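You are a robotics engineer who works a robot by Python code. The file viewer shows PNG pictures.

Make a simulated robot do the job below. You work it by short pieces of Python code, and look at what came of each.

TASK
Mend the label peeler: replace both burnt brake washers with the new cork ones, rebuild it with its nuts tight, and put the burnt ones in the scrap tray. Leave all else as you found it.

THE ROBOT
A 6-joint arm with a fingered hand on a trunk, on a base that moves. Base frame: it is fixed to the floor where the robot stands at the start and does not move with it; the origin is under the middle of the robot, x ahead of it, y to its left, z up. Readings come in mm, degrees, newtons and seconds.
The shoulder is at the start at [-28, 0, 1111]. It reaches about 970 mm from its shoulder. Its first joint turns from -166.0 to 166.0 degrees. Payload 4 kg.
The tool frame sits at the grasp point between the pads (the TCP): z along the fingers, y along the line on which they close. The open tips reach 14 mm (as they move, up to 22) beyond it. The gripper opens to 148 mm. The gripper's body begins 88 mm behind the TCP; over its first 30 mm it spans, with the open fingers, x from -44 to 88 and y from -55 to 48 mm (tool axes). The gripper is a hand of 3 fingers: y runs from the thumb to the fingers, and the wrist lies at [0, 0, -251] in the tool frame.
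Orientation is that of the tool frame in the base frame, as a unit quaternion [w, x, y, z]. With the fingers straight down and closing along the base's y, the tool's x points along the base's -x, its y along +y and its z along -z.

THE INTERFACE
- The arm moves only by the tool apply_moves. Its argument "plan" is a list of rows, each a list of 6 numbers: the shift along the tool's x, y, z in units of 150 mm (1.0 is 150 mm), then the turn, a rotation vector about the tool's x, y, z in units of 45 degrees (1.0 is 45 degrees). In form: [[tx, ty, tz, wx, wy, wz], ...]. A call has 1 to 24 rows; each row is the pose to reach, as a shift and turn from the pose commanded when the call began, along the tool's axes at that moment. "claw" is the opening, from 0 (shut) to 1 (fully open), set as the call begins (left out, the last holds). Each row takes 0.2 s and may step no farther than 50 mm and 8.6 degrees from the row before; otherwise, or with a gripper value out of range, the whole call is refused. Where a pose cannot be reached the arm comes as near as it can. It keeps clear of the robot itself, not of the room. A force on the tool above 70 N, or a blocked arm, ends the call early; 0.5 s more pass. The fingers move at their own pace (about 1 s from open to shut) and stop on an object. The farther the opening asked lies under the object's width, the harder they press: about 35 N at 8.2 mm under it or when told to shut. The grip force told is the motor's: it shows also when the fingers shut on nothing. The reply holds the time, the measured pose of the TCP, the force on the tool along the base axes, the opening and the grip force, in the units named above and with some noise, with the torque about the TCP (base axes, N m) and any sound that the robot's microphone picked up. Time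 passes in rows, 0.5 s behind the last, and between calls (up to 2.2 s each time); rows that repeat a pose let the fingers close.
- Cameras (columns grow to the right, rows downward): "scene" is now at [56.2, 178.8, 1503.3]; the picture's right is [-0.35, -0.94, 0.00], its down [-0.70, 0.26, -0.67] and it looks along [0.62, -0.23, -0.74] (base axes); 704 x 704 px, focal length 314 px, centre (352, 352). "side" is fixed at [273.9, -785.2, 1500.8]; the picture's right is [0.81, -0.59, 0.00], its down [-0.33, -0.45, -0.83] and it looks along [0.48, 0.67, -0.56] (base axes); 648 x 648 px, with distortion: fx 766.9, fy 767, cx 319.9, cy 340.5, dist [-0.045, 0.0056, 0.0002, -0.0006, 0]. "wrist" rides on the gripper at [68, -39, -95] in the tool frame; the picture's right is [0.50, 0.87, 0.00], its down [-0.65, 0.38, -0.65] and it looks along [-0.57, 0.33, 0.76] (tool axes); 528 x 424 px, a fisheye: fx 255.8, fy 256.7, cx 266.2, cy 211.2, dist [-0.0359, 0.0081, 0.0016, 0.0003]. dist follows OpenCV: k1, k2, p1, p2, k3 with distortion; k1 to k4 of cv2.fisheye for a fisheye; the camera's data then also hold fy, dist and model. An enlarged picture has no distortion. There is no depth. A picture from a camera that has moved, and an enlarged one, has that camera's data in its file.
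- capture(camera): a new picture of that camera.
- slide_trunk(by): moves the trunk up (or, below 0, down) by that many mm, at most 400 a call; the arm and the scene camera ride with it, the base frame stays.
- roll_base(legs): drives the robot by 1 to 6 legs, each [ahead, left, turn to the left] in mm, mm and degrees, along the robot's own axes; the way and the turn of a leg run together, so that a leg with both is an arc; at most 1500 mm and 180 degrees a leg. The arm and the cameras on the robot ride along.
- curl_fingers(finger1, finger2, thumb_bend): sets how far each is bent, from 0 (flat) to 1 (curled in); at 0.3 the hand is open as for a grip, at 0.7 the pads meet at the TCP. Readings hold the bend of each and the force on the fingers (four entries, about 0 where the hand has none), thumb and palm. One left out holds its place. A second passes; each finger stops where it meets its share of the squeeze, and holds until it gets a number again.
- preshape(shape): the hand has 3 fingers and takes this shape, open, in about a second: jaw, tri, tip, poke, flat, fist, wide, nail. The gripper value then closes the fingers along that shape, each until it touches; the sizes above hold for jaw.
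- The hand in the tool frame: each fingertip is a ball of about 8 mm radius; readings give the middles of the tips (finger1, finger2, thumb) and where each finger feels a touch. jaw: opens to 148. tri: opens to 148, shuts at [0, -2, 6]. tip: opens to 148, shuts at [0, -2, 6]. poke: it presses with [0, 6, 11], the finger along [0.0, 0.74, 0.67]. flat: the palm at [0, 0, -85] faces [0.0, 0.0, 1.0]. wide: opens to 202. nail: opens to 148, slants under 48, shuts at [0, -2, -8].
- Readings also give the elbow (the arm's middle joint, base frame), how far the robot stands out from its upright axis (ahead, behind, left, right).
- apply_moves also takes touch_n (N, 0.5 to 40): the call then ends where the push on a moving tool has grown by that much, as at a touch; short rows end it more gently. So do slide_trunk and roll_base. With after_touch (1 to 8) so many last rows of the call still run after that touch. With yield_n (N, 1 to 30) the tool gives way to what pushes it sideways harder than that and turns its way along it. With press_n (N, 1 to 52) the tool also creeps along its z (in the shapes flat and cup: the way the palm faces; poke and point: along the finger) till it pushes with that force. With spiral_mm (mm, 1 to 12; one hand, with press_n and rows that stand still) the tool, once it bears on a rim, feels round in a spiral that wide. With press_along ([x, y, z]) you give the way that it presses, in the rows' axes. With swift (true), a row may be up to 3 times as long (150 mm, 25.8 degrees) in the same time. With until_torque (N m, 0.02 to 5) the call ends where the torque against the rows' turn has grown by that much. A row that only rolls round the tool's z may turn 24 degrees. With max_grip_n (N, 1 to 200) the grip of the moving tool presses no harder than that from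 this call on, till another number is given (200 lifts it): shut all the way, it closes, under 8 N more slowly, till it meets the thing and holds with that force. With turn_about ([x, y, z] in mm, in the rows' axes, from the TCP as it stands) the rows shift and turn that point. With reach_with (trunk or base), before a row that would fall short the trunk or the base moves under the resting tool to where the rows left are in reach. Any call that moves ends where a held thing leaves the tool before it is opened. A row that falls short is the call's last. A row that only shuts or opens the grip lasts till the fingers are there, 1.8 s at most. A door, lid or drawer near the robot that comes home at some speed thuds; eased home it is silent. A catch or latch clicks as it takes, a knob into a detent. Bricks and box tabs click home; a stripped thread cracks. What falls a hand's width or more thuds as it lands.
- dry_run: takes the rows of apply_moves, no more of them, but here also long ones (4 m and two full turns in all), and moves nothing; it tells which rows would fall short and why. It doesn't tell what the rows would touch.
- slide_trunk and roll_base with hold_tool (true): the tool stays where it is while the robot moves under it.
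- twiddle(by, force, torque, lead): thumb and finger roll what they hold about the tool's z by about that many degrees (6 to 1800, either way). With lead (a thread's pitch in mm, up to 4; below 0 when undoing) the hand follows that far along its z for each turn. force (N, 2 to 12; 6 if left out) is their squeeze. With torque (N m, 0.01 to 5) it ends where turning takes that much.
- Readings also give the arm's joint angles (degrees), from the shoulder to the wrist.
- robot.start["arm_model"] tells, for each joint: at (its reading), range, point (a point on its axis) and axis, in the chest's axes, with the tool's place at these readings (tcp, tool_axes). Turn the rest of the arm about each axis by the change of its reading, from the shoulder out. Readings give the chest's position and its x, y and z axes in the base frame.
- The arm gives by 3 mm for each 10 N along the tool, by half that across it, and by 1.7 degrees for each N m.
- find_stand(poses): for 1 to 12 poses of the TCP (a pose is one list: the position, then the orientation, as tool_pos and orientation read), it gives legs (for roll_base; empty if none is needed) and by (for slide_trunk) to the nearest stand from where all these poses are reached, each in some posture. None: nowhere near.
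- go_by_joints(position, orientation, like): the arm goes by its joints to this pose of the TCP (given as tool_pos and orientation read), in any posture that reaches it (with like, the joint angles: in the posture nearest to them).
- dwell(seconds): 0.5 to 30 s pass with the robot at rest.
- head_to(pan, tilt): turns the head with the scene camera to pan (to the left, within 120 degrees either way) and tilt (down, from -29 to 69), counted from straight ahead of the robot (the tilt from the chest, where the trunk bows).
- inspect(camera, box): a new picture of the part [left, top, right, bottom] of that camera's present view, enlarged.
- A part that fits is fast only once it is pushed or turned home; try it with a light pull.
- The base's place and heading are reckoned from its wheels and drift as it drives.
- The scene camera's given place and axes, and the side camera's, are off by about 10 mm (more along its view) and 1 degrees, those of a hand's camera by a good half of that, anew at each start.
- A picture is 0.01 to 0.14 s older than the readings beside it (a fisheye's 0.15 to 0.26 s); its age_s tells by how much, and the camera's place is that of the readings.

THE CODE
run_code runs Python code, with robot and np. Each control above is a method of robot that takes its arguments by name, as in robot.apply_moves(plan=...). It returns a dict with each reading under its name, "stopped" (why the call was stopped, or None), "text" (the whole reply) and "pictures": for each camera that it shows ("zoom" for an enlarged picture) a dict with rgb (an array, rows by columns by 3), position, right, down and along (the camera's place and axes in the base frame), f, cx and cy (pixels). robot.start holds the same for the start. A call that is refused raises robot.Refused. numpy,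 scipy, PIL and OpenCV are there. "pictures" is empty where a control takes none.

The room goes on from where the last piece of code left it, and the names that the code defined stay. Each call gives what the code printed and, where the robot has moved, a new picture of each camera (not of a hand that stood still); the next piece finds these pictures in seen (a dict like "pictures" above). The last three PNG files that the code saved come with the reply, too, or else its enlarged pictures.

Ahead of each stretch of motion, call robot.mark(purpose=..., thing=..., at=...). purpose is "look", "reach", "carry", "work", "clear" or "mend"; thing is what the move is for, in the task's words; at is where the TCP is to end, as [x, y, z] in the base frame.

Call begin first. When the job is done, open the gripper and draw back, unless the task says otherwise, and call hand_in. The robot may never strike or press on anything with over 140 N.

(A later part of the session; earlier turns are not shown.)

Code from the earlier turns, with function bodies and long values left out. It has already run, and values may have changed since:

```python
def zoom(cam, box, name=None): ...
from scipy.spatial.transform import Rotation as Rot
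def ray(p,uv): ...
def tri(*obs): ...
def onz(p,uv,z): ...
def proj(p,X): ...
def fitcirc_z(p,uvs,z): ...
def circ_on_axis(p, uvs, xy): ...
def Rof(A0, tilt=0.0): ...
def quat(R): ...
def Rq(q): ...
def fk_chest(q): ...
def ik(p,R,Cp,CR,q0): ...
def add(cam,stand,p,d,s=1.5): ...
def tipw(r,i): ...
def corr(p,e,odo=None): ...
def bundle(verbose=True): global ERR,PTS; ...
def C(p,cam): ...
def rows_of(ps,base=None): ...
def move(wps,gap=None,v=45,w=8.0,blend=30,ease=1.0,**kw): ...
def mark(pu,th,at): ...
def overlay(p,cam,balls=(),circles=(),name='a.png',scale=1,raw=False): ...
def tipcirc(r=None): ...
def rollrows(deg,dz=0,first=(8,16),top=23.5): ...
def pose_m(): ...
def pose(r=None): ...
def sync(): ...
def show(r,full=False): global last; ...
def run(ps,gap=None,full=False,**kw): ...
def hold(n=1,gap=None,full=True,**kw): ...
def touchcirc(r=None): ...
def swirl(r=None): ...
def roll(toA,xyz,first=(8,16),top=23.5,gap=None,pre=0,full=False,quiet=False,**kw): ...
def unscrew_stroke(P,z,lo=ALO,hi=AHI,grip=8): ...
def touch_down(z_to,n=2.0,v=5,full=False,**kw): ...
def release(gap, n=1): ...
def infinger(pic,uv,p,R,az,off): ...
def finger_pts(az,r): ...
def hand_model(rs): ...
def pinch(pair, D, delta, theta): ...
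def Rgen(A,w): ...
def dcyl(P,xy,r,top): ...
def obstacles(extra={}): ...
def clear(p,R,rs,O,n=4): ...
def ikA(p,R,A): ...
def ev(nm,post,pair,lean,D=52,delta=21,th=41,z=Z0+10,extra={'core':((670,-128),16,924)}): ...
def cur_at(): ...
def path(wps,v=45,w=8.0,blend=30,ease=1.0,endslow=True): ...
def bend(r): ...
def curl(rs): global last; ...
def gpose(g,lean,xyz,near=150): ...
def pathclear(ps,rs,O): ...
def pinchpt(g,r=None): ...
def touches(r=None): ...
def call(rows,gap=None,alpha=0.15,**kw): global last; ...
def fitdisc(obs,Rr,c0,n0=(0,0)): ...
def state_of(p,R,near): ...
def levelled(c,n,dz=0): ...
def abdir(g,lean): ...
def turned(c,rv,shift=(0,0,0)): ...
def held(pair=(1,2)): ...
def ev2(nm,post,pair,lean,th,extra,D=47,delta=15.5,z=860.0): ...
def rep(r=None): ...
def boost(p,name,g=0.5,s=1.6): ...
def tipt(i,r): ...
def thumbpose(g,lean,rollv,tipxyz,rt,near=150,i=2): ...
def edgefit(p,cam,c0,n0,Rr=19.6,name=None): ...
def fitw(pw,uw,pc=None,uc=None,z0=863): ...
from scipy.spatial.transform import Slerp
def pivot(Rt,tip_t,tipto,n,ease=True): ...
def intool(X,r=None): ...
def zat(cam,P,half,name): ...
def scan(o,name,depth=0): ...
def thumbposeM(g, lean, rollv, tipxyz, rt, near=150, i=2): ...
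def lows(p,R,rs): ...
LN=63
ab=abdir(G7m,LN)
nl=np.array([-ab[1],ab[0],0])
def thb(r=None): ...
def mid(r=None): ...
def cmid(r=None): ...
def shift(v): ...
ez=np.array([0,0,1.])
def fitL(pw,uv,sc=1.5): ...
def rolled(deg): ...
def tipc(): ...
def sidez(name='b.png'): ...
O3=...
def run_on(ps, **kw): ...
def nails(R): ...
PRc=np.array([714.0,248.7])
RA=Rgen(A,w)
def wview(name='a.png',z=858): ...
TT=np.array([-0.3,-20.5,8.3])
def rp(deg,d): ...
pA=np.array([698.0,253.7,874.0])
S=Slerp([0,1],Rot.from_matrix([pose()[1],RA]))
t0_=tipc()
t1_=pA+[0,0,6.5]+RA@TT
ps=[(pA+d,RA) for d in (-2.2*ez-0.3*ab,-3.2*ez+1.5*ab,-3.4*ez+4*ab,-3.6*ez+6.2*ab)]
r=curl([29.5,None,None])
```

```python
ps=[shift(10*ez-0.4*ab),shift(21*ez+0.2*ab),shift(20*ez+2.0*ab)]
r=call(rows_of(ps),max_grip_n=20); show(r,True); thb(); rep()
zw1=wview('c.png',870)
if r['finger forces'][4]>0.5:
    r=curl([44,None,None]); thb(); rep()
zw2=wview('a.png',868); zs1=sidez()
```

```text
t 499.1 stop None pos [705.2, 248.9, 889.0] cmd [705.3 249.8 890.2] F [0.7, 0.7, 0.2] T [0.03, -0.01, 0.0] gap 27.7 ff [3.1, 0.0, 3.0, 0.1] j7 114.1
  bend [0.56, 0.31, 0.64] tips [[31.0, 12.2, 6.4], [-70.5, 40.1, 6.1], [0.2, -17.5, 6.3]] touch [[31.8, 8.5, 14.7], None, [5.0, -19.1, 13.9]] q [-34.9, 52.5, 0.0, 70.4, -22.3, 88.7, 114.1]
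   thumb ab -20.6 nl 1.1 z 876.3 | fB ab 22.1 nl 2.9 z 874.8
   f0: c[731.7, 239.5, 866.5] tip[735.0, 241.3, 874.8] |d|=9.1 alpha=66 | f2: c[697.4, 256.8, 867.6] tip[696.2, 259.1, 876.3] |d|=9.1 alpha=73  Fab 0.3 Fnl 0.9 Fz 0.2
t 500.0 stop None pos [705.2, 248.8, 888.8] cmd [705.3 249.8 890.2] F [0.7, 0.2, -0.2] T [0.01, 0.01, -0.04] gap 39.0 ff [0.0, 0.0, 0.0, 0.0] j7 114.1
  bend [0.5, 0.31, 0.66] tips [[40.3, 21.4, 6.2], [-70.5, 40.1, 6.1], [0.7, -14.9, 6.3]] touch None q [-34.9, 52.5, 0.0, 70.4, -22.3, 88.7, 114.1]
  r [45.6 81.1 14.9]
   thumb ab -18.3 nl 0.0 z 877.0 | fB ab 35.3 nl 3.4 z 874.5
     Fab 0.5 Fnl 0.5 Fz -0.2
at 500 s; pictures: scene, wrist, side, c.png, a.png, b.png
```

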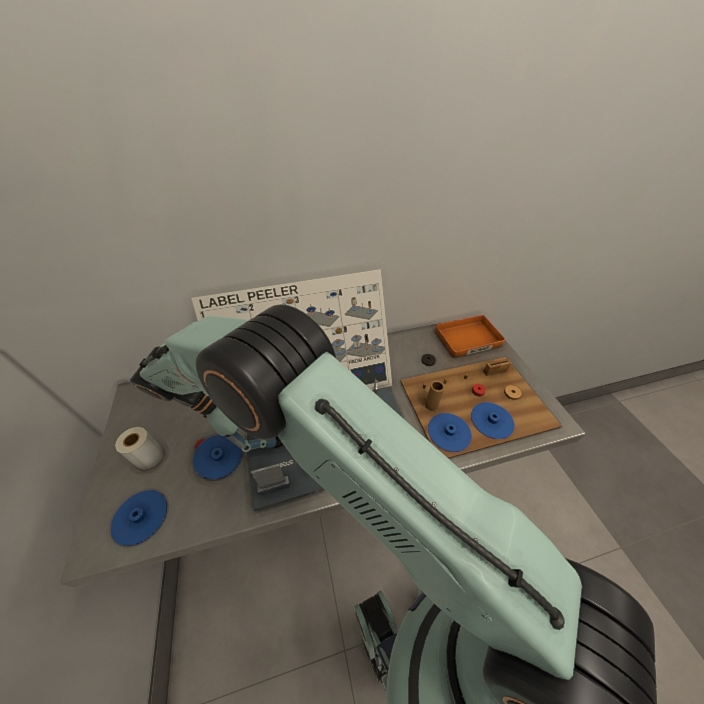

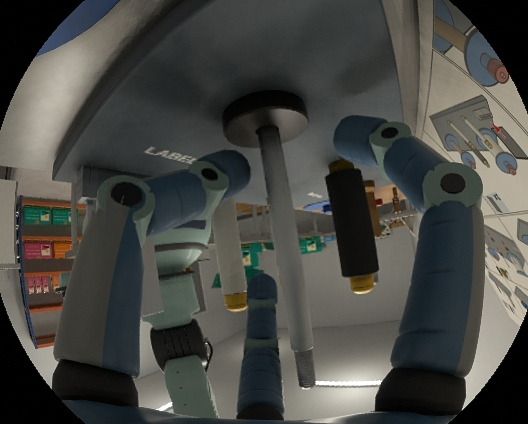

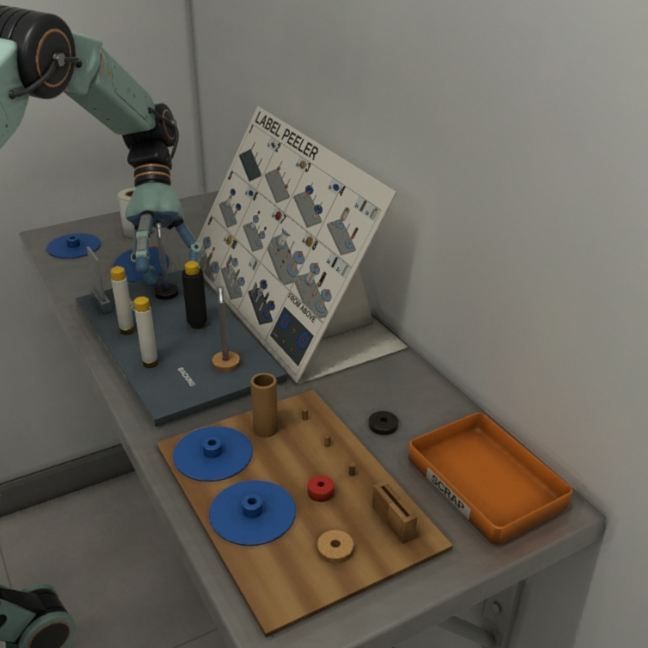

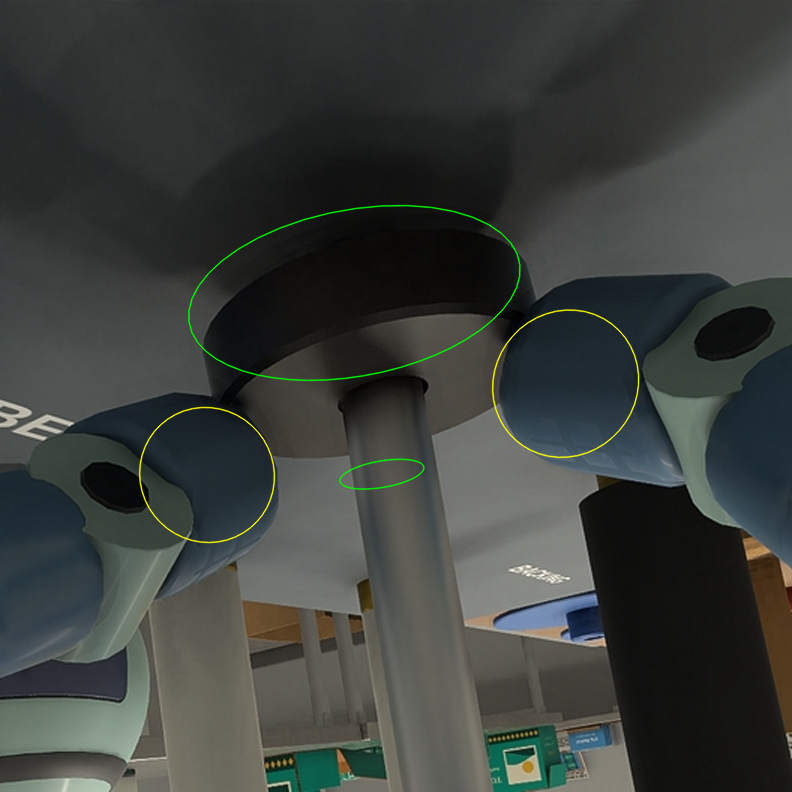

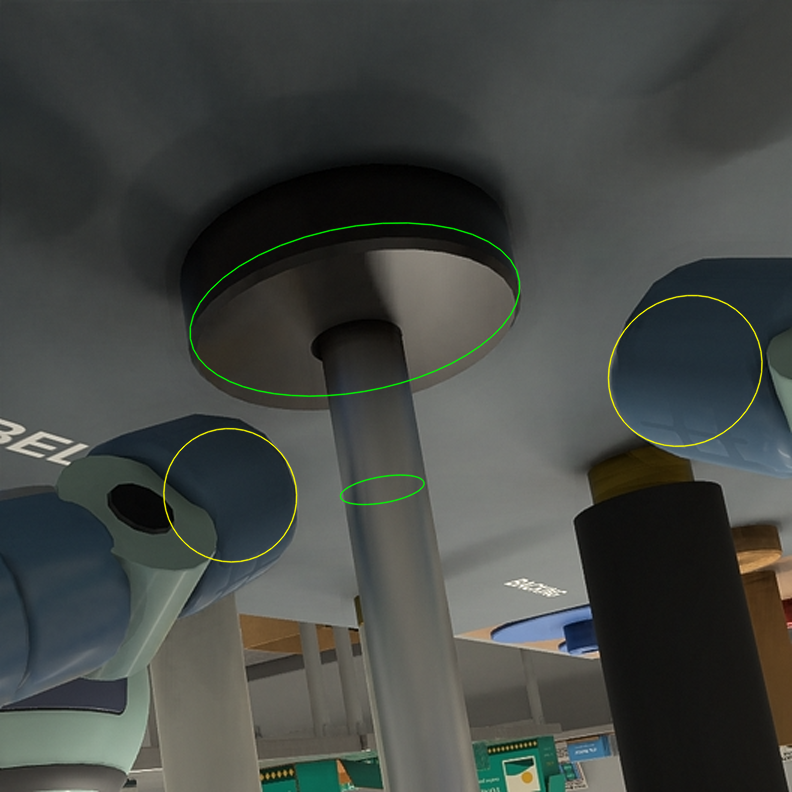

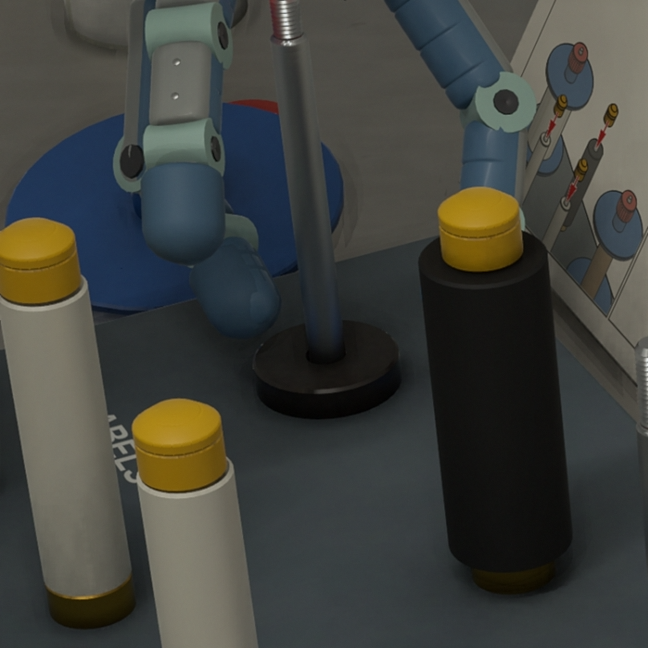

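```python
GB=pinch((2,0),42.7,26,41); print(GB['rA'],GB['rB'],GB['low'])
TT=np.array([0,-GB['rA'],5.8])
for rl in (0,-8.5,-17):
    p,A,w=thumbpose(GB,LN,rl,np.r_[PRc-23*ab[:2]+1.2*nl[:2],859.6],GB['rA'],20); R_=Rgen(A,w); rs=[GB['rB'],81,GB['rA']]
    T=finger_pts(270,GB['rA'])@R_.T+p
    print(rl,nails(R_),'partner',((p+R_@tipt(0,GB['rB'])-np.r_[PRc,0])@np.c_[ab,nl,ez]).round(1),'dip',T[16,2].round(1),clear(p,R_,rs,O3,3),lows(p,R_,rs))
p,A,w=thumbpose(GB,LN,-8.5,np.r_[PRc-28*ab[:2]+1.2*nl[:2],859.6],GB['rA'],20); RB=Rgen(A,w); pB=p
```

```text
10.482546710269737 36.48254671026974 312.2749434726379
0 [[2.7, -2.9, -9.6], [0.2, -2.2, -10.1]] partner [ 19.7   1.2 859.6] dip 862.3 [(3.8, 'f0', 'Lpost'), (9.1, 'f2', 'Lpost'), (10.6, 'palm', 'Lpost')] {'palm': 898.0, 'cam': 873.0}
-8.5 [[4.1, -2.9, -9.1], [1.6, -2.2, -10.0]] partner [ 19.2   1.2 865.9] dip 860.7 [(3.3, 'f0', 'Lpost'), (9.1, 'f2', 'Lpost'), (18.8, 'f2', 'lf')] {'palm': 897.0, 'cam': 878.0}
-17 [[5.4, -2.9, -8.3], [3.1, -2.2, -9.6]] partner [ 17.8   1.2 872.1] dip 859.1 [(1.9, 'f0', 'Lpost'), (9.1, 'f2', 'Lpost'), (16.7, 'f2', 'lf')] {'palm': 895.0, 'cam': 881.0}
at 500 s; pictures: none, as the robot has not moved
```

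```python
mark('mend','left burnt washer',pB+5*ab)
r=curl([None,None,9.0]); thb()
ps=pivot(RB,TT,np.r_[PRc-28*ab[:2]+1.2*nl[:2],866],3)
r=run(ps,max_grip_n=14); thb()
r=run([shift(-ez*2.2*k) for k in range(1,6)],touch_n=2.5,full=True); thb(); rep()
mark('work','left burnt washer',pose()[0]+5*ab+[0,0,20])
r=run([shift(ab*5.0*k/3-0.3*ez) for k in range(1,4)],full=True); thb(); rep()
r=curl([30,None,None]); thb(); rep(); mid(); print(r['finger_force'])
zw=wview(); zs1=sidez()
```

```text
t 500.9 stop None pos [705.2, 248.8, 888.8] cmd [705.3 249.8 890.2] F [-0.7, 0.5, -0.6] T [0.01, 0.04, 0.02] gap 35.8 ff [0.1, 0.0, 0.1, 0.0] j7 114.1
  bend [0.5, 0.31, 0.69] tips [[38.9, 21.9, 6.5], [-70.5, 40.1, 6.1], [0.4, -10.1, 5.7]] touch None q [-34.9, 52.5, 0.0, 70.4, -22.3, 88.7, 114.1]
  r [44.6 81.1 10.1]
   thumb ab -15.0 nl -2.2 z 879.8 | fB ab 34.7 nl 2.2 z 875.1
t 502.0 stop None pos [692.6, 260.3, 873.7] cmd [693.5 258.5 876. ] F [-0.6, 0.1, 0.3] T [-0.03, 0.01, 0.02] gap 35.8 ff [0.0, 0.0, 0.1, 0.1] j7 129.1
   thumb ab -29.4 nl 2.7 z 863.5 | fB ab 20.4 nl 4.2 z 868.8
t 503.4 stop stopped in row 5: the force on the tool changed by as much as was asked; the commanded pose now lies on the row's line, as far along as the tool got pos [693.0, 258.4, 869.2] cmd [693.5 258.5 869.2] F [1.4, -0.4, 2.8] T [-0.06, -0.05, -0.02] gap 35.8 ff [0.1, 0.1, 3.4, 0.1] j7 129.2
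  bend [0.5, 0.31, 0.69] tips [[38.9, 21.9, 6.5], [-70.5, 40.1, 6.1], [0.4, -10.1, 5.7]] touch [None, None, [5.3, -11.2, 15.2]] q [-38.3, 52.5, 0.0, 75.2, -26.8, 83.8, 129.2]
   thumb ab -28.2 nl 1.2 z 859.0 | fB ab 21.6 nl 2.6 z 864.3
   f2: c[691.9, 257.9, 849.6] tip[689.4, 262.6, 859.0] |d|=10.8 alpha=60  Fab 1.4 Fnl 0.3 Fz 2.8
t 504.5 stop None pos [696.4, 258.0, 869.4] cmd [697.9 256.2 868.9] F [-1.8, 0.7, 4.5] T [0.0, 0.03, -0.07] gap 35.8 ff [0.1, 0.0, 6.1, 0.1] j7 128.7
  bend [0.5, 0.31, 0.68] tips [[38.9, 21.9, 6.5], [-70.5, 40.1, 6.1], [-0.4, -11.1, 5.1]] touch [None, None, [5.4, -11.6, 13.0]] q [-37.9, 52.8, 0.0, 74.6, -26.9, 84.1, 128.7]
   thumb ab -26.3 nl 2.9 z 859.3 | fB ab 24.8 nl 3.8 z 864.4
   f2: c[695.7, 259.2, 851.2] tip[691.9, 263.2, 859.3] |d|=9.8 alpha=56  Fab -1.9 Fnl -0.2 Fz 4.5
t 505.8 stop None pos [698.4, 257.0, 870.2] cmd [697.9 256.2 868.9] F [-1.1, 2.9, 5.5] T [0.0, -0.06, 0.0] gap 27.9 ff [3.7, 0.1, 7.8, 0.1] j7 128.9
  bend [0.54, 0.31, 0.69] tips [[31.2, 19.8, 7.3], [-70.5, 40.1, 6.1], [-0.4, -9.1, 6.3]] touch [[33.4, 16.4, 13.4], None, [5.0, -9.1, 11.4]] q [-38.0, 52.7, 0.0, 74.6, -27.0, 84.0, 128.9]
  r [37.  81.1  9.1]
   thumb ab -22.7 nl 1.1 z 860.4 | fB ab 19.8 nl 0.5 z 866.1
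   f0: c[731.8, 239.2, 858.8] tip[731.9, 240.2, 866.1] |d|=7.4 alpha=82 | f2: c[698.4, 257.2, 854.8] tip[694.3, 259.9, 860.4] |d|=7.4 alpha=49  Fab -2.3 Fnl 2.1 Fz 5.5
   mid ab -1.5 nl 0.8 z 863.2 |AB| 42.8 dz(fB-th) 5.7
6.4
at 506 s; pictures: scene, wrist, side, a.png, b.png
```

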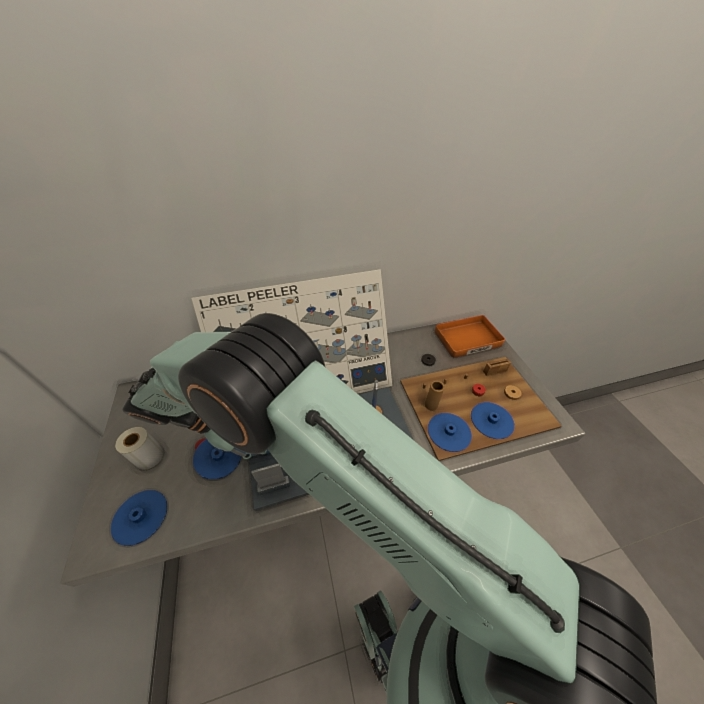

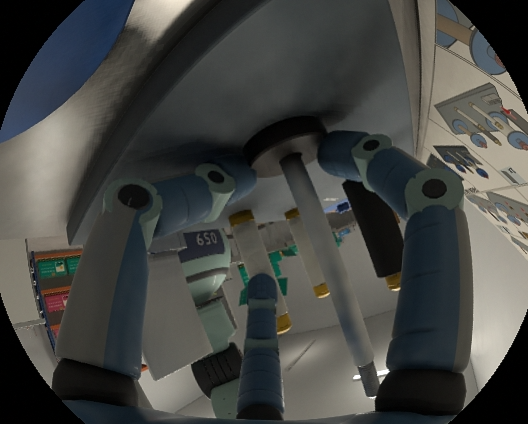

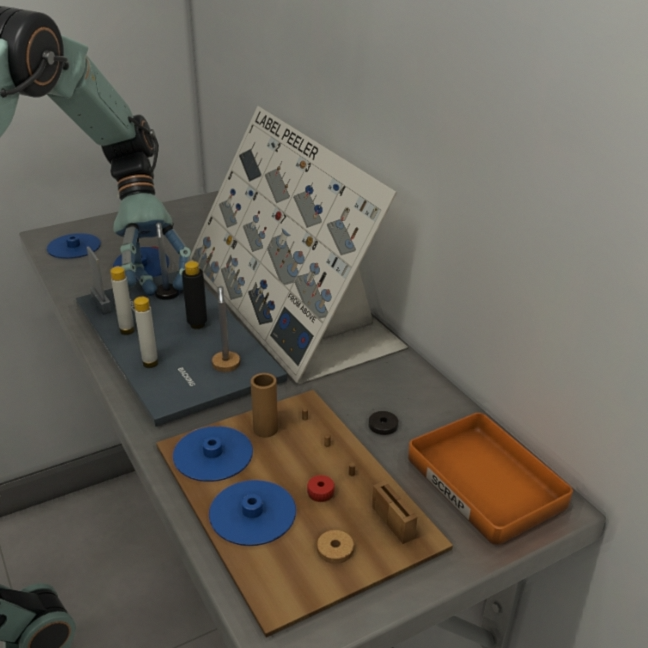

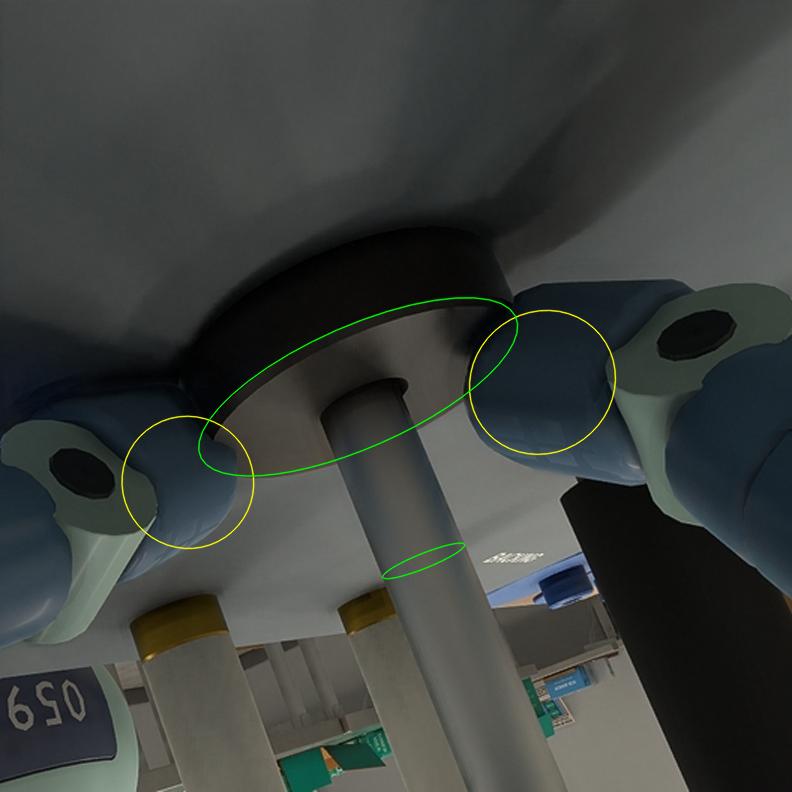

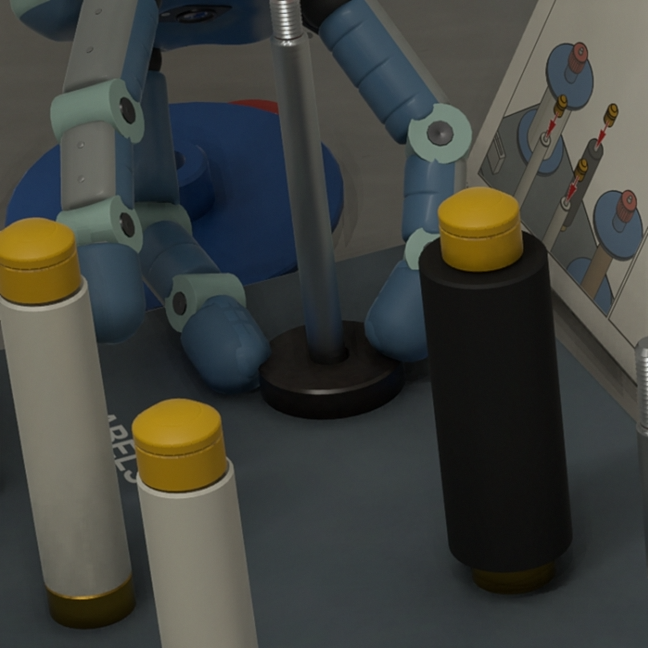

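```python
ps=[shift(8*ez-0.9*ab),shift(18*ez-0.7*ab),shift(22*ez+0.3*ab)]
r=call(rows_of(ps)); show(r,True); thb(); rep()
zw1=wview('a.png',870); zs1=sidez()
```

```text
t 506.9 stop None pos [698.4, 255.6, 891.2] cmd [698.2 256.  890.9] F [-2.3, 1.7, -0.4] T [-0.02, 0.05, 0.0] gap 26.9 ff [2.9, 0.0, 5.3, 0.0] j7 128.0
  bend [0.55, 0.31, 0.67] tips [[30.7, 17.4, 7.1], [-70.5, 40.1, 6.1], [-0.5, -10.3, 3.5]] touch [[32.7, 14.1, 16.8], None, [4.9, -8.2, 5.4]] q [-37.9, 50.6, 0.0, 75.1, -26.8, 85.5, 128.0]
   thumb ab -23.2 nl 2.3 z 882.8 | fB ab 18.5 nl 0.5 z 885.9
   f0: c[729.8, 237.3, 876.1] tip[730.7, 240.7, 885.9] |d|=10.4 alpha=70 | f2: c[699.7, 259.0, 880.8] tip[694.4, 261.3, 882.8] |d|=6.1 alpha=19  Fab -2.8 Fnl 0.5 Fz -0.4
at 507 s; pictures: scene, wrist, side, a.png, b.png
```

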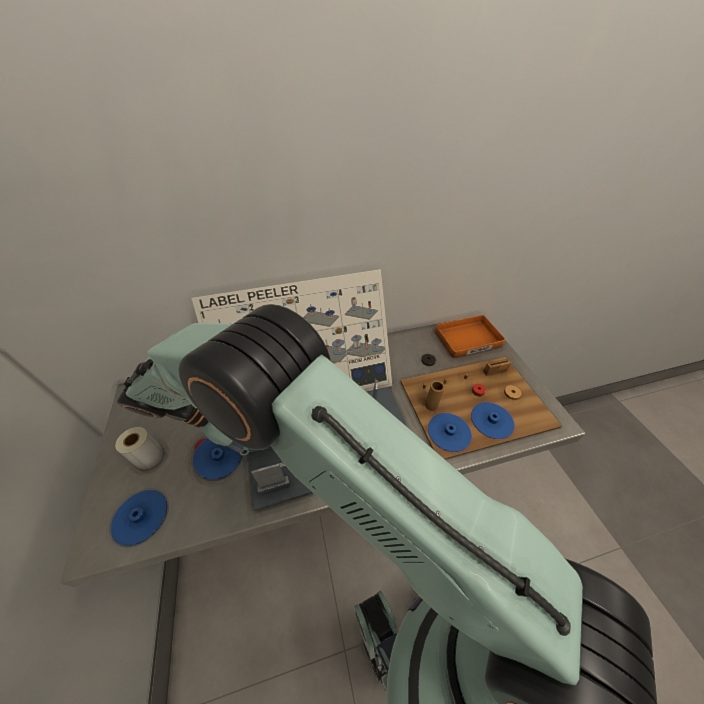

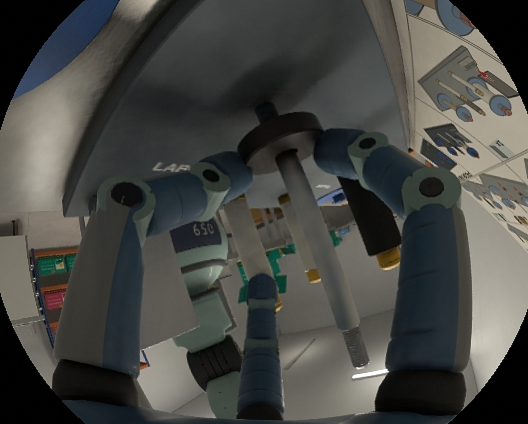

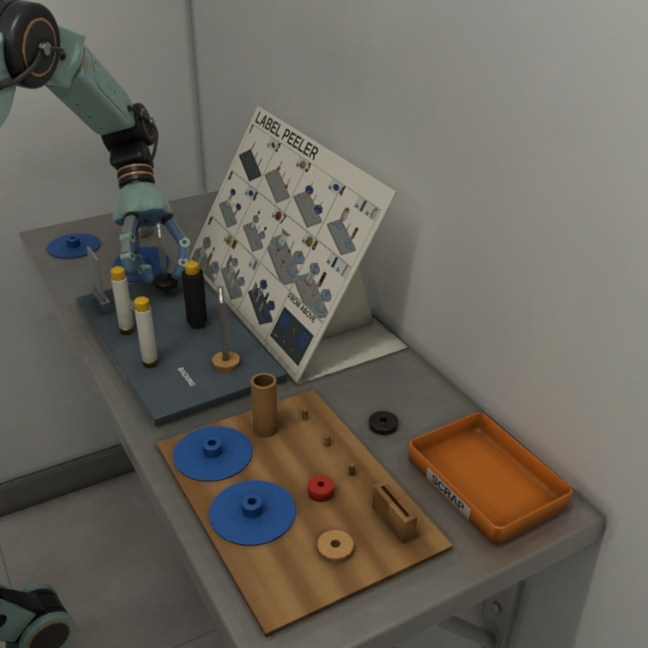

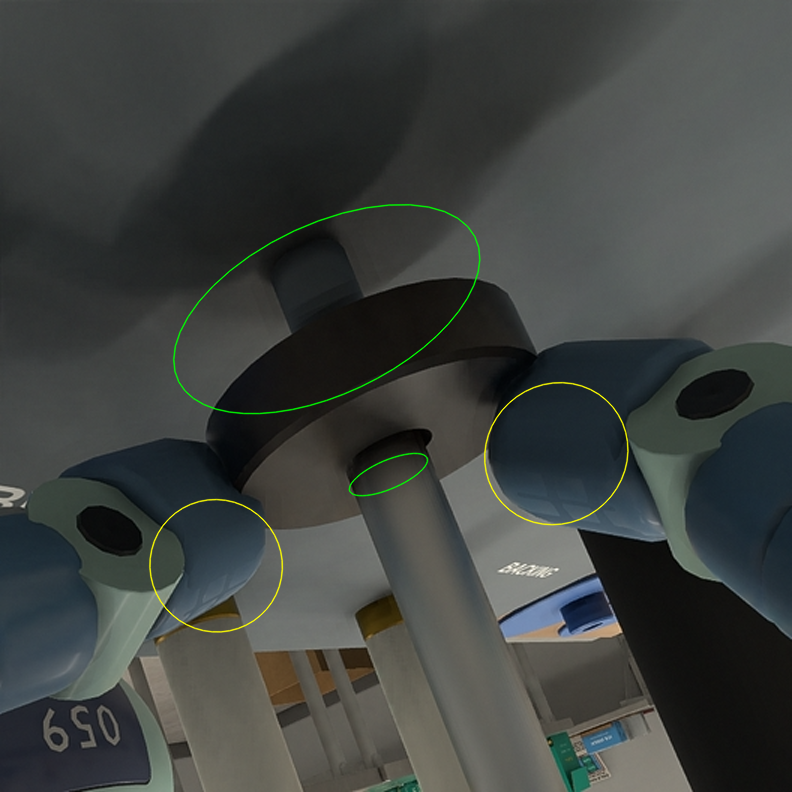

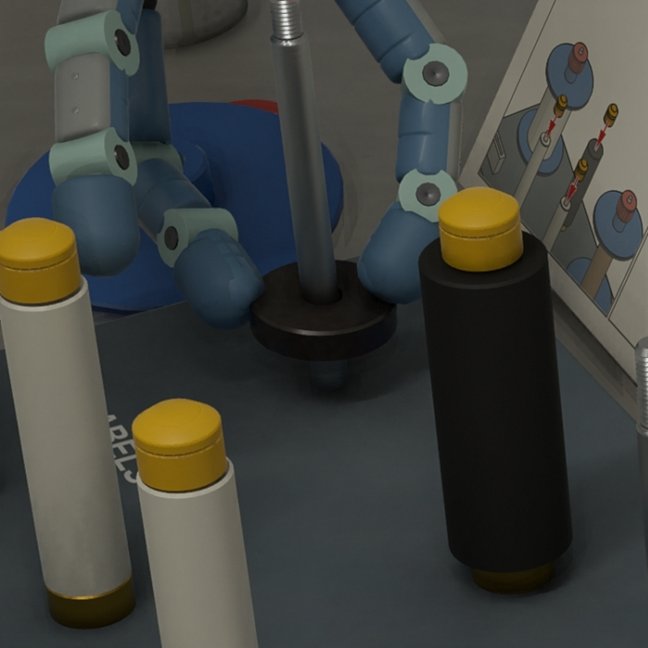

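```python
r=curl([44,None,None]); thb(); rep()
ps=[shift(min(1.4,0.35*k)*ab-0.22*k*ez) for k in range(1,23)]
r=run_on(ps); print(r['fingertips']); thb(); rep()
zw1=wview('a.png',870); zs1=sidez()
```

```text
t 508.1 stop None pos [698.7, 255.9, 891.6] cmd [698.2 256.  890.9] F [-0.3, 0.3, -0.6] T [0.0, -0.01, 0.01] gap 36.3 ff [0.1, 0.1, 0.8, 0.0] j7 128.0
  bend [0.5, 0.31, 0.66] tips [[37.9, 21.6, 7.4], [-70.5, 40.1, 6.1], [0.1, -12.5, 5.3]] touch [None, None, [5.0, -9.6, 8.1]] q [-38.0, 50.7, 0.0, 75.0, -26.8, 85.6, 128.0]
  r [43.6 81.1 12.5]
   thumb ab -23.7 nl 3.0 z 880.4 | fB ab 26.9 nl 2.0 z 886.1
   f2: c[699.1, 258.6, 878.4] tip[694.3, 262.2, 880.4] |d|=6.3 alpha=18  Fab -0.4 Fnl 0.1 Fz -0.6
t 512.6 stop None pos [699.4, 255.5, 884.9] cmd [699.4 255.4 885.9] F [-0.3, -0.1, -0.3] T [0.0, 0.0, 0.0] gap 35.7 ff [0.0, 0.1, 0.0, 0.0] j7 128.1
[[38.4, 22.1, 6.0], [-70.5, 40.1, 6.1], [-0.5, -10.0, 5.5]]
   thumb ab -21.8 nl 1.2 z 875.2 | fB ab 28.3 nl 2.8 z 880.7
     Fab -0.2 Fnl -0.2 Fz -0.3
at 513 s; pictures: scene, wrist, side, a.png, b.png
```

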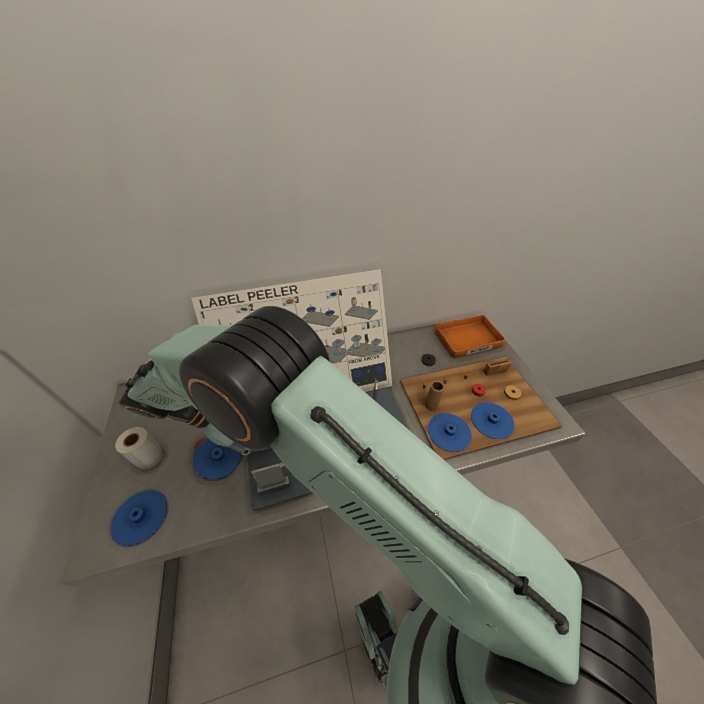

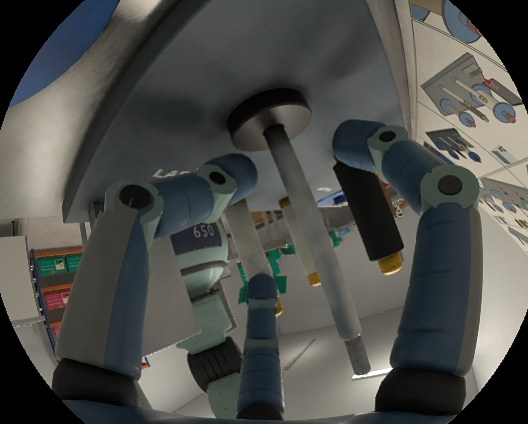

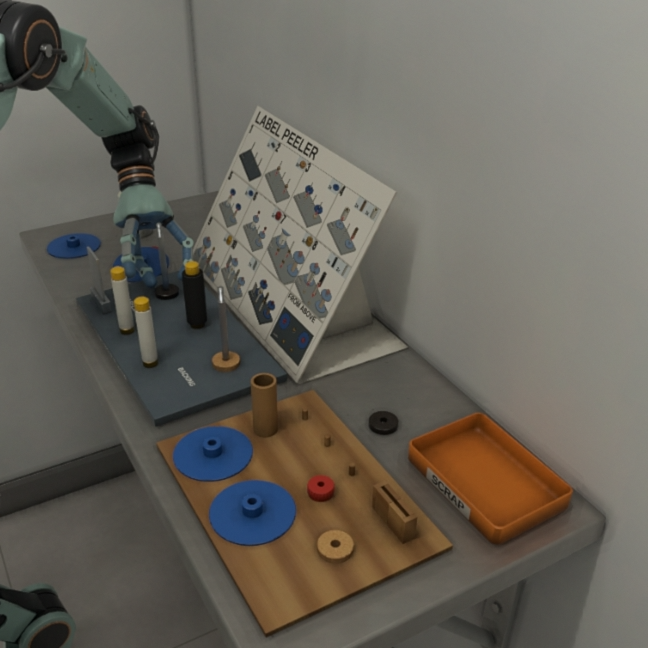

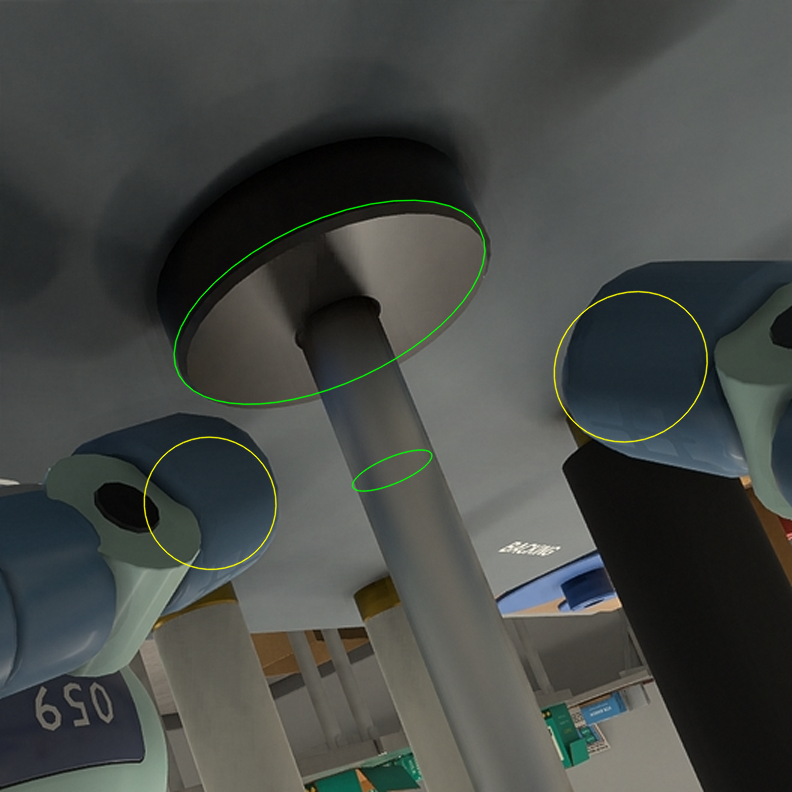

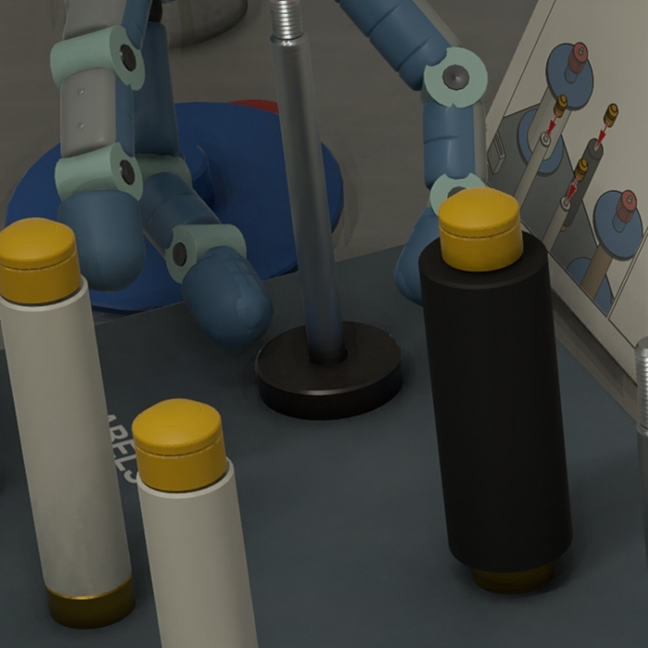

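```python
mark('mend','left burnt washer',[697.9,256.2,868.9])
pB0=np.array([693.5,258.5,869.2])
ps=[(pB0+d,RB) for d in (9*ez+1.0*ab,3*ez,0*ez,-0.3*ez+1.7*ab,-0.3*ez+3.4*ab,-0.3*ez+5.0*ab)]
r=run(ps,full=True); thb(); rep()
mark('work','left burnt washer',pose()[0]+[0,0,22])
r=curl([32.5,None,None]); thb(); rep(); mid(); print(r['finger_force'])
zw=wview('c.png')
ps=[shift(8*ez-0.9*ab),shift(18*ez-0.7*ab),shift(24*ez+0.3*ab)]
r=call(rows_of(ps)); show(r,True); thb(); rep()
zw1=wview('a.png',870); zs1=sidez()
```

```text
t 514.3 stop None pos [696.8, 258.2, 870.5] cmd [698.  256.2 868.9] F [-4.2, 0.8, 3.3] T [-0.02, 0.06, 0.02] gap 36.0 ff [0.1, 0.0, 7.0, 0.0] j7 128.7
  bend [0.5, 0.31, 0.69] tips [[39.9, 23.3, 5.4], [-70.5, 40.1, 6.1], [-0.5, -10.0, 5.5]] touch [None, None, [5.7, -8.1, 12.8]] q [-37.9, 52.8, 0.0, 74.5, -26.9, 84.1, 128.7]
   thumb ab -25.4 nl 2.4 z 860.8 | fB ab 26.6 nl 4.6 z 866.8
   f2: c[697.4, 256.8, 854.4] tip[692.5, 262.3, 860.8] |d|=9.8 alpha=41  Fab -4.1 Fnl -1.2 Fz 3.3
t 515.8 stop None pos [698.7, 257.8, 871.0] cmd [698.  256.2 868.9] F [-0.3, 2.2, 4.7] T [0.0, -0.03, -0.02] gap 28.7 ff [4.3, 0.1, 6.2, 0.0] j7 129.2
  bend [0.55, 0.31, 0.68] tips [[30.0, 19.9, 6.0], [-70.5, 40.1, 6.1], [-0.1, -11.4, 4.8]] touch [[33.4, 14.9, 12.7], None, [4.7, -9.3, 10.3]] q [-37.8, 52.7, 0.0, 74.5, -27.0, 84.0, 129.2]
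  r [36.  81.1 11.4]
   thumb ab -24.0 nl 4.4 z 860.8 | fB ab 18.6 nl 1.4 z 868.5
   f0: c[731.8, 241.4, 859.5] tip[731.2, 241.4, 868.5] |d|=9.0 alpha=86 | f2: c[698.7, 258.9, 856.4] tip[694.6, 263.5, 860.8] |d|=7.6 alpha=36  Fab -1.3 Fnl 1.8 Fz 4.7
   mid ab -2.7 nl 2.9 z 864.7 |AB| 43.4 dz(fB-th) 7.7
5.5
t 517.1 stop stopped in row 3: the held thing left the tool; the commanded pose is now the measured one pos [696.7, 256.2, 891.2] cmd [696.7 256.2 891.2] F [0.1, -0.1, -1.7] T [0.04, 0.03, -0.02] gap 23.7 ff [0.0, 0.0, 0.0, 0.1] j7 128.4
  bend [0.57, 0.31, 0.69] tips [[27.8, 15.9, 5.1], [-70.5, 40.1, 6.1], [0.7, -10.6, 6.8]] touch None q [-37.9, 50.5, 0.0, 75.1, -26.7, 85.6, 128.4]
   thumb ab -23.8 nl 0.7 z 879.8 | fB ab 13.4 nl 0.6 z 887.5
     Fab 0.1 Fnl -0.0 Fz -1.7
at 517 s; pictures: scene, wrist, side, c.png, a.png, b.png
```

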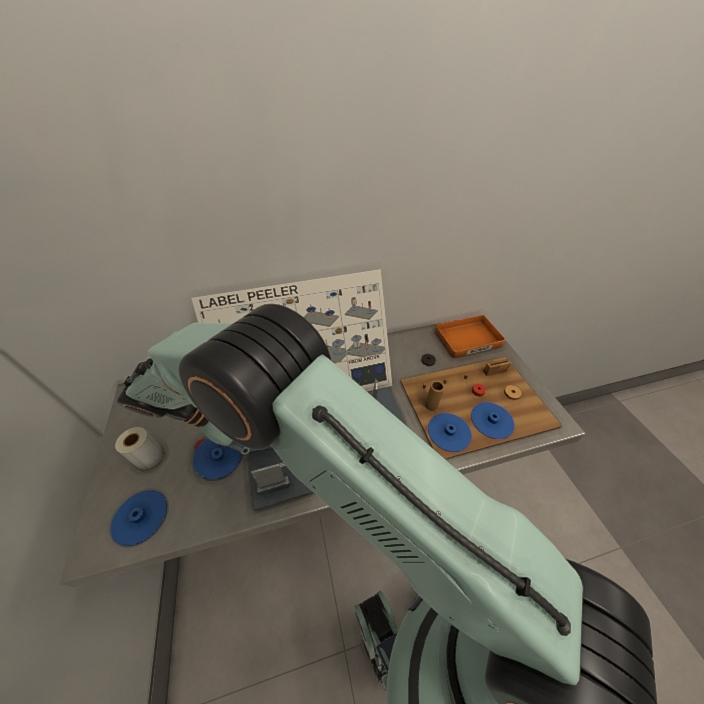

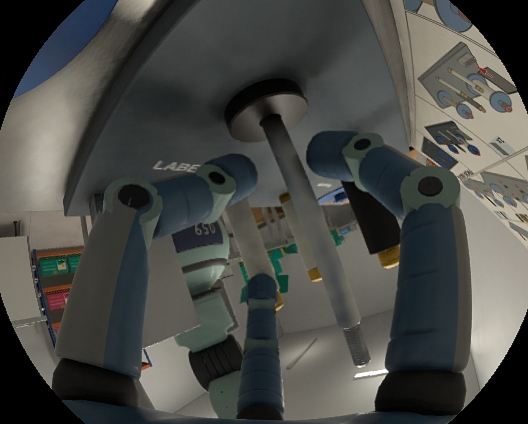

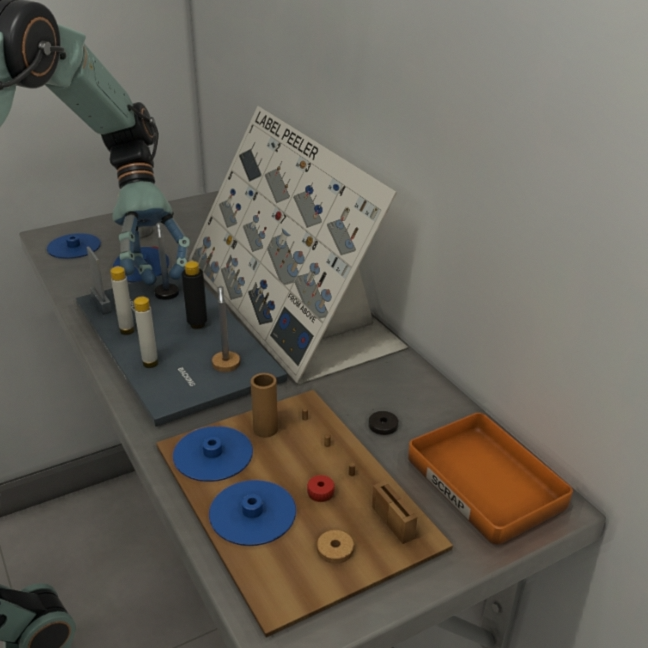

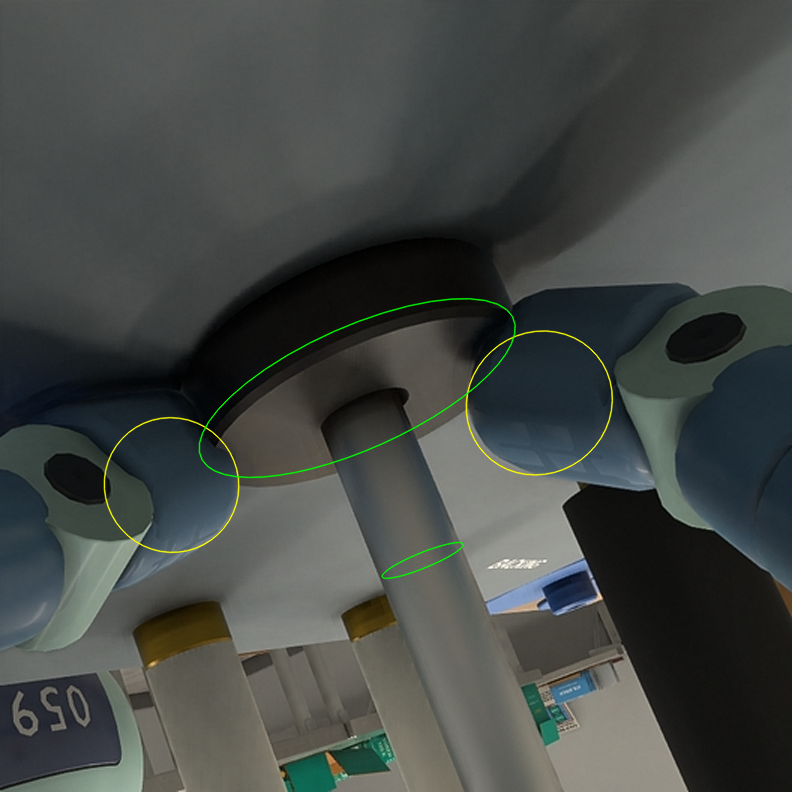

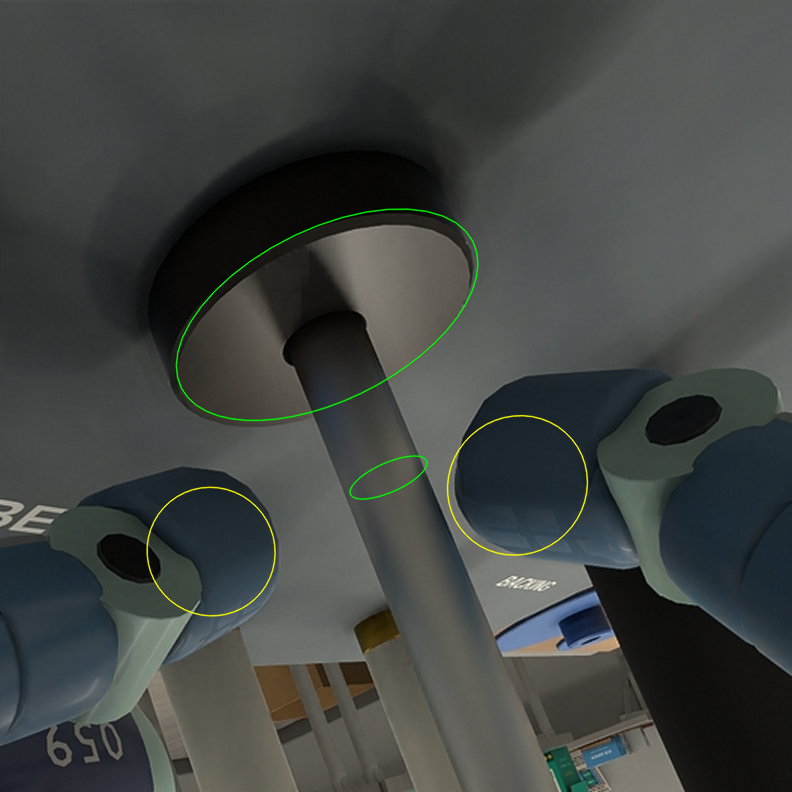

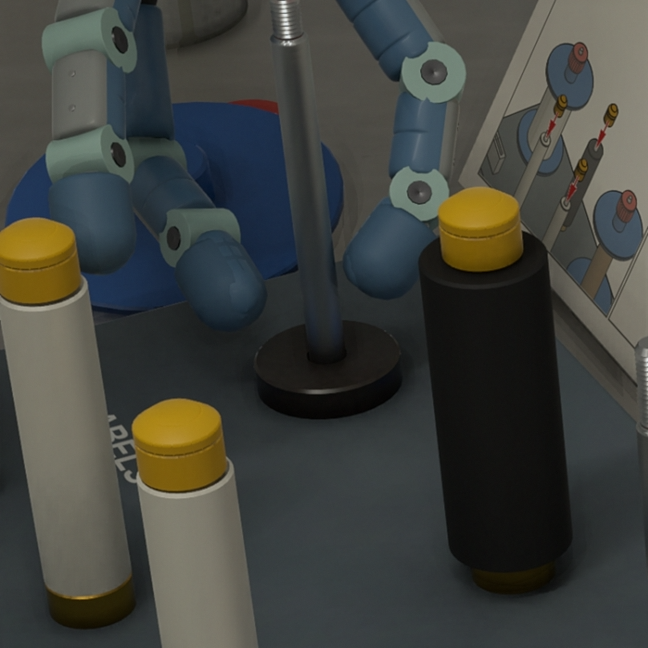

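```python
mark('mend','left burnt washer',[698.4,256.0,868.9])
r=curl([44,None,None])
ps=[(pB0+d,RB) for d in (12*ez+1.0*ab,4*ez,0.3*ez,-0.1*ez+1.7*ab,-0.1*ez+3.6*ab,-0.1*ez+5.4*ab)]
r=run(ps,full=True); thb(); rep()
mark('work','left burnt washer',pose()[0]+[0,0,15])
r=curl([30.5,None,None]); thb(); rep(); mid(); print(r['finger_force'])
zw=wview('c.png')
```

```text
t 518.0 stop None pos [696.7, 256.3, 891.1] cmd [696.7 256.2 891.2] F [-0.7, -0.5, 0.0] T [0.01, -0.04, 0.0] gap 35.5 ff [0.1, 0.0, 0.1, 0.1] j7 128.4
  bend [0.5, 0.31, 0.69] tips [[38.4, 23.0, 5.9], [-70.5, 40.1, 6.1], [-0.3, -10.3, 5.9]] touch None q [-37.9, 50.5, 0.0, 75.1, -26.7, 85.6, 128.4]
  r [44.8 81.1 10.3]
t 519.7 stop None pos [697.6, 257.5, 870.7] cmd [698.3 256.  869.1] F [-6.3, 1.7, 3.1] T [0.04, 0.09, 0.05] gap 36.6 ff [0.0, 0.1, 8.5, 0.0] j7 128.8
  bend [0.5, 0.31, 0.69] tips [[38.4, 23.0, 5.9], [-70.5, 40.1, 6.1], [-0.4, -11.2, 6.2]] touch [None, None, [5.3, -9.0, 9.0]] q [-37.7, 52.9, 0.0, 74.1, -26.7, 84.3, 128.8]
   thumb ab -24.9 nl 2.4 z 859.7 | fB ab 26.3 nl 3.1 z 867.0
   f2: c[698.3, 259.2, 857.0] tip[692.9, 262.2, 859.7] |d|=6.7 alpha=24  Fab -6.4 Fnl -1.3 Fz 3.1
t 521.0 stop None pos [699.6, 257.1, 871.7] cmd [698.3 256.  869.1] F [-3.5, 2.9, 2.8] T [0.01, -0.02, 0.04] gap 28.2 ff [3.3, 0.0, 7.9, 0.0] j7 128.8
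  bend [0.55, 0.31, 0.67] tips [[30.9, 18.9, 6.0], [-70.5, 40.1, 6.1], [-0.4, -11.2, 4.7]] touch [[31.8, 15.5, 12.9], None, [5.5, -9.0, 7.5]] q [-37.8, 52.9, 0.0, 74.1, -26.8, 84.2, 128.8]
  r [36.2 81.1 11.2]
   thumb ab -23.1 nl 4.0 z 861.8 | fB ab 19.9 nl 2.1 z 868.2
   f0: c[731.2, 239.9, 860.8] tip[732.7, 241.5, 868.2] |d|=7.7 alpha=73 | f2: c[700.9, 259.8, 859.1] tip[695.3, 262.7, 861.8] |d|=6.9 alpha=23  Fab -4.4 Fnl 1.0 Fz 2.8
   mid ab -1.6 nl 3.0 z 865.0 |AB| 43.4 dz(fB-th) 6.3
5.6
at 521 s; pictures: scene, wrist, side, c.png
```

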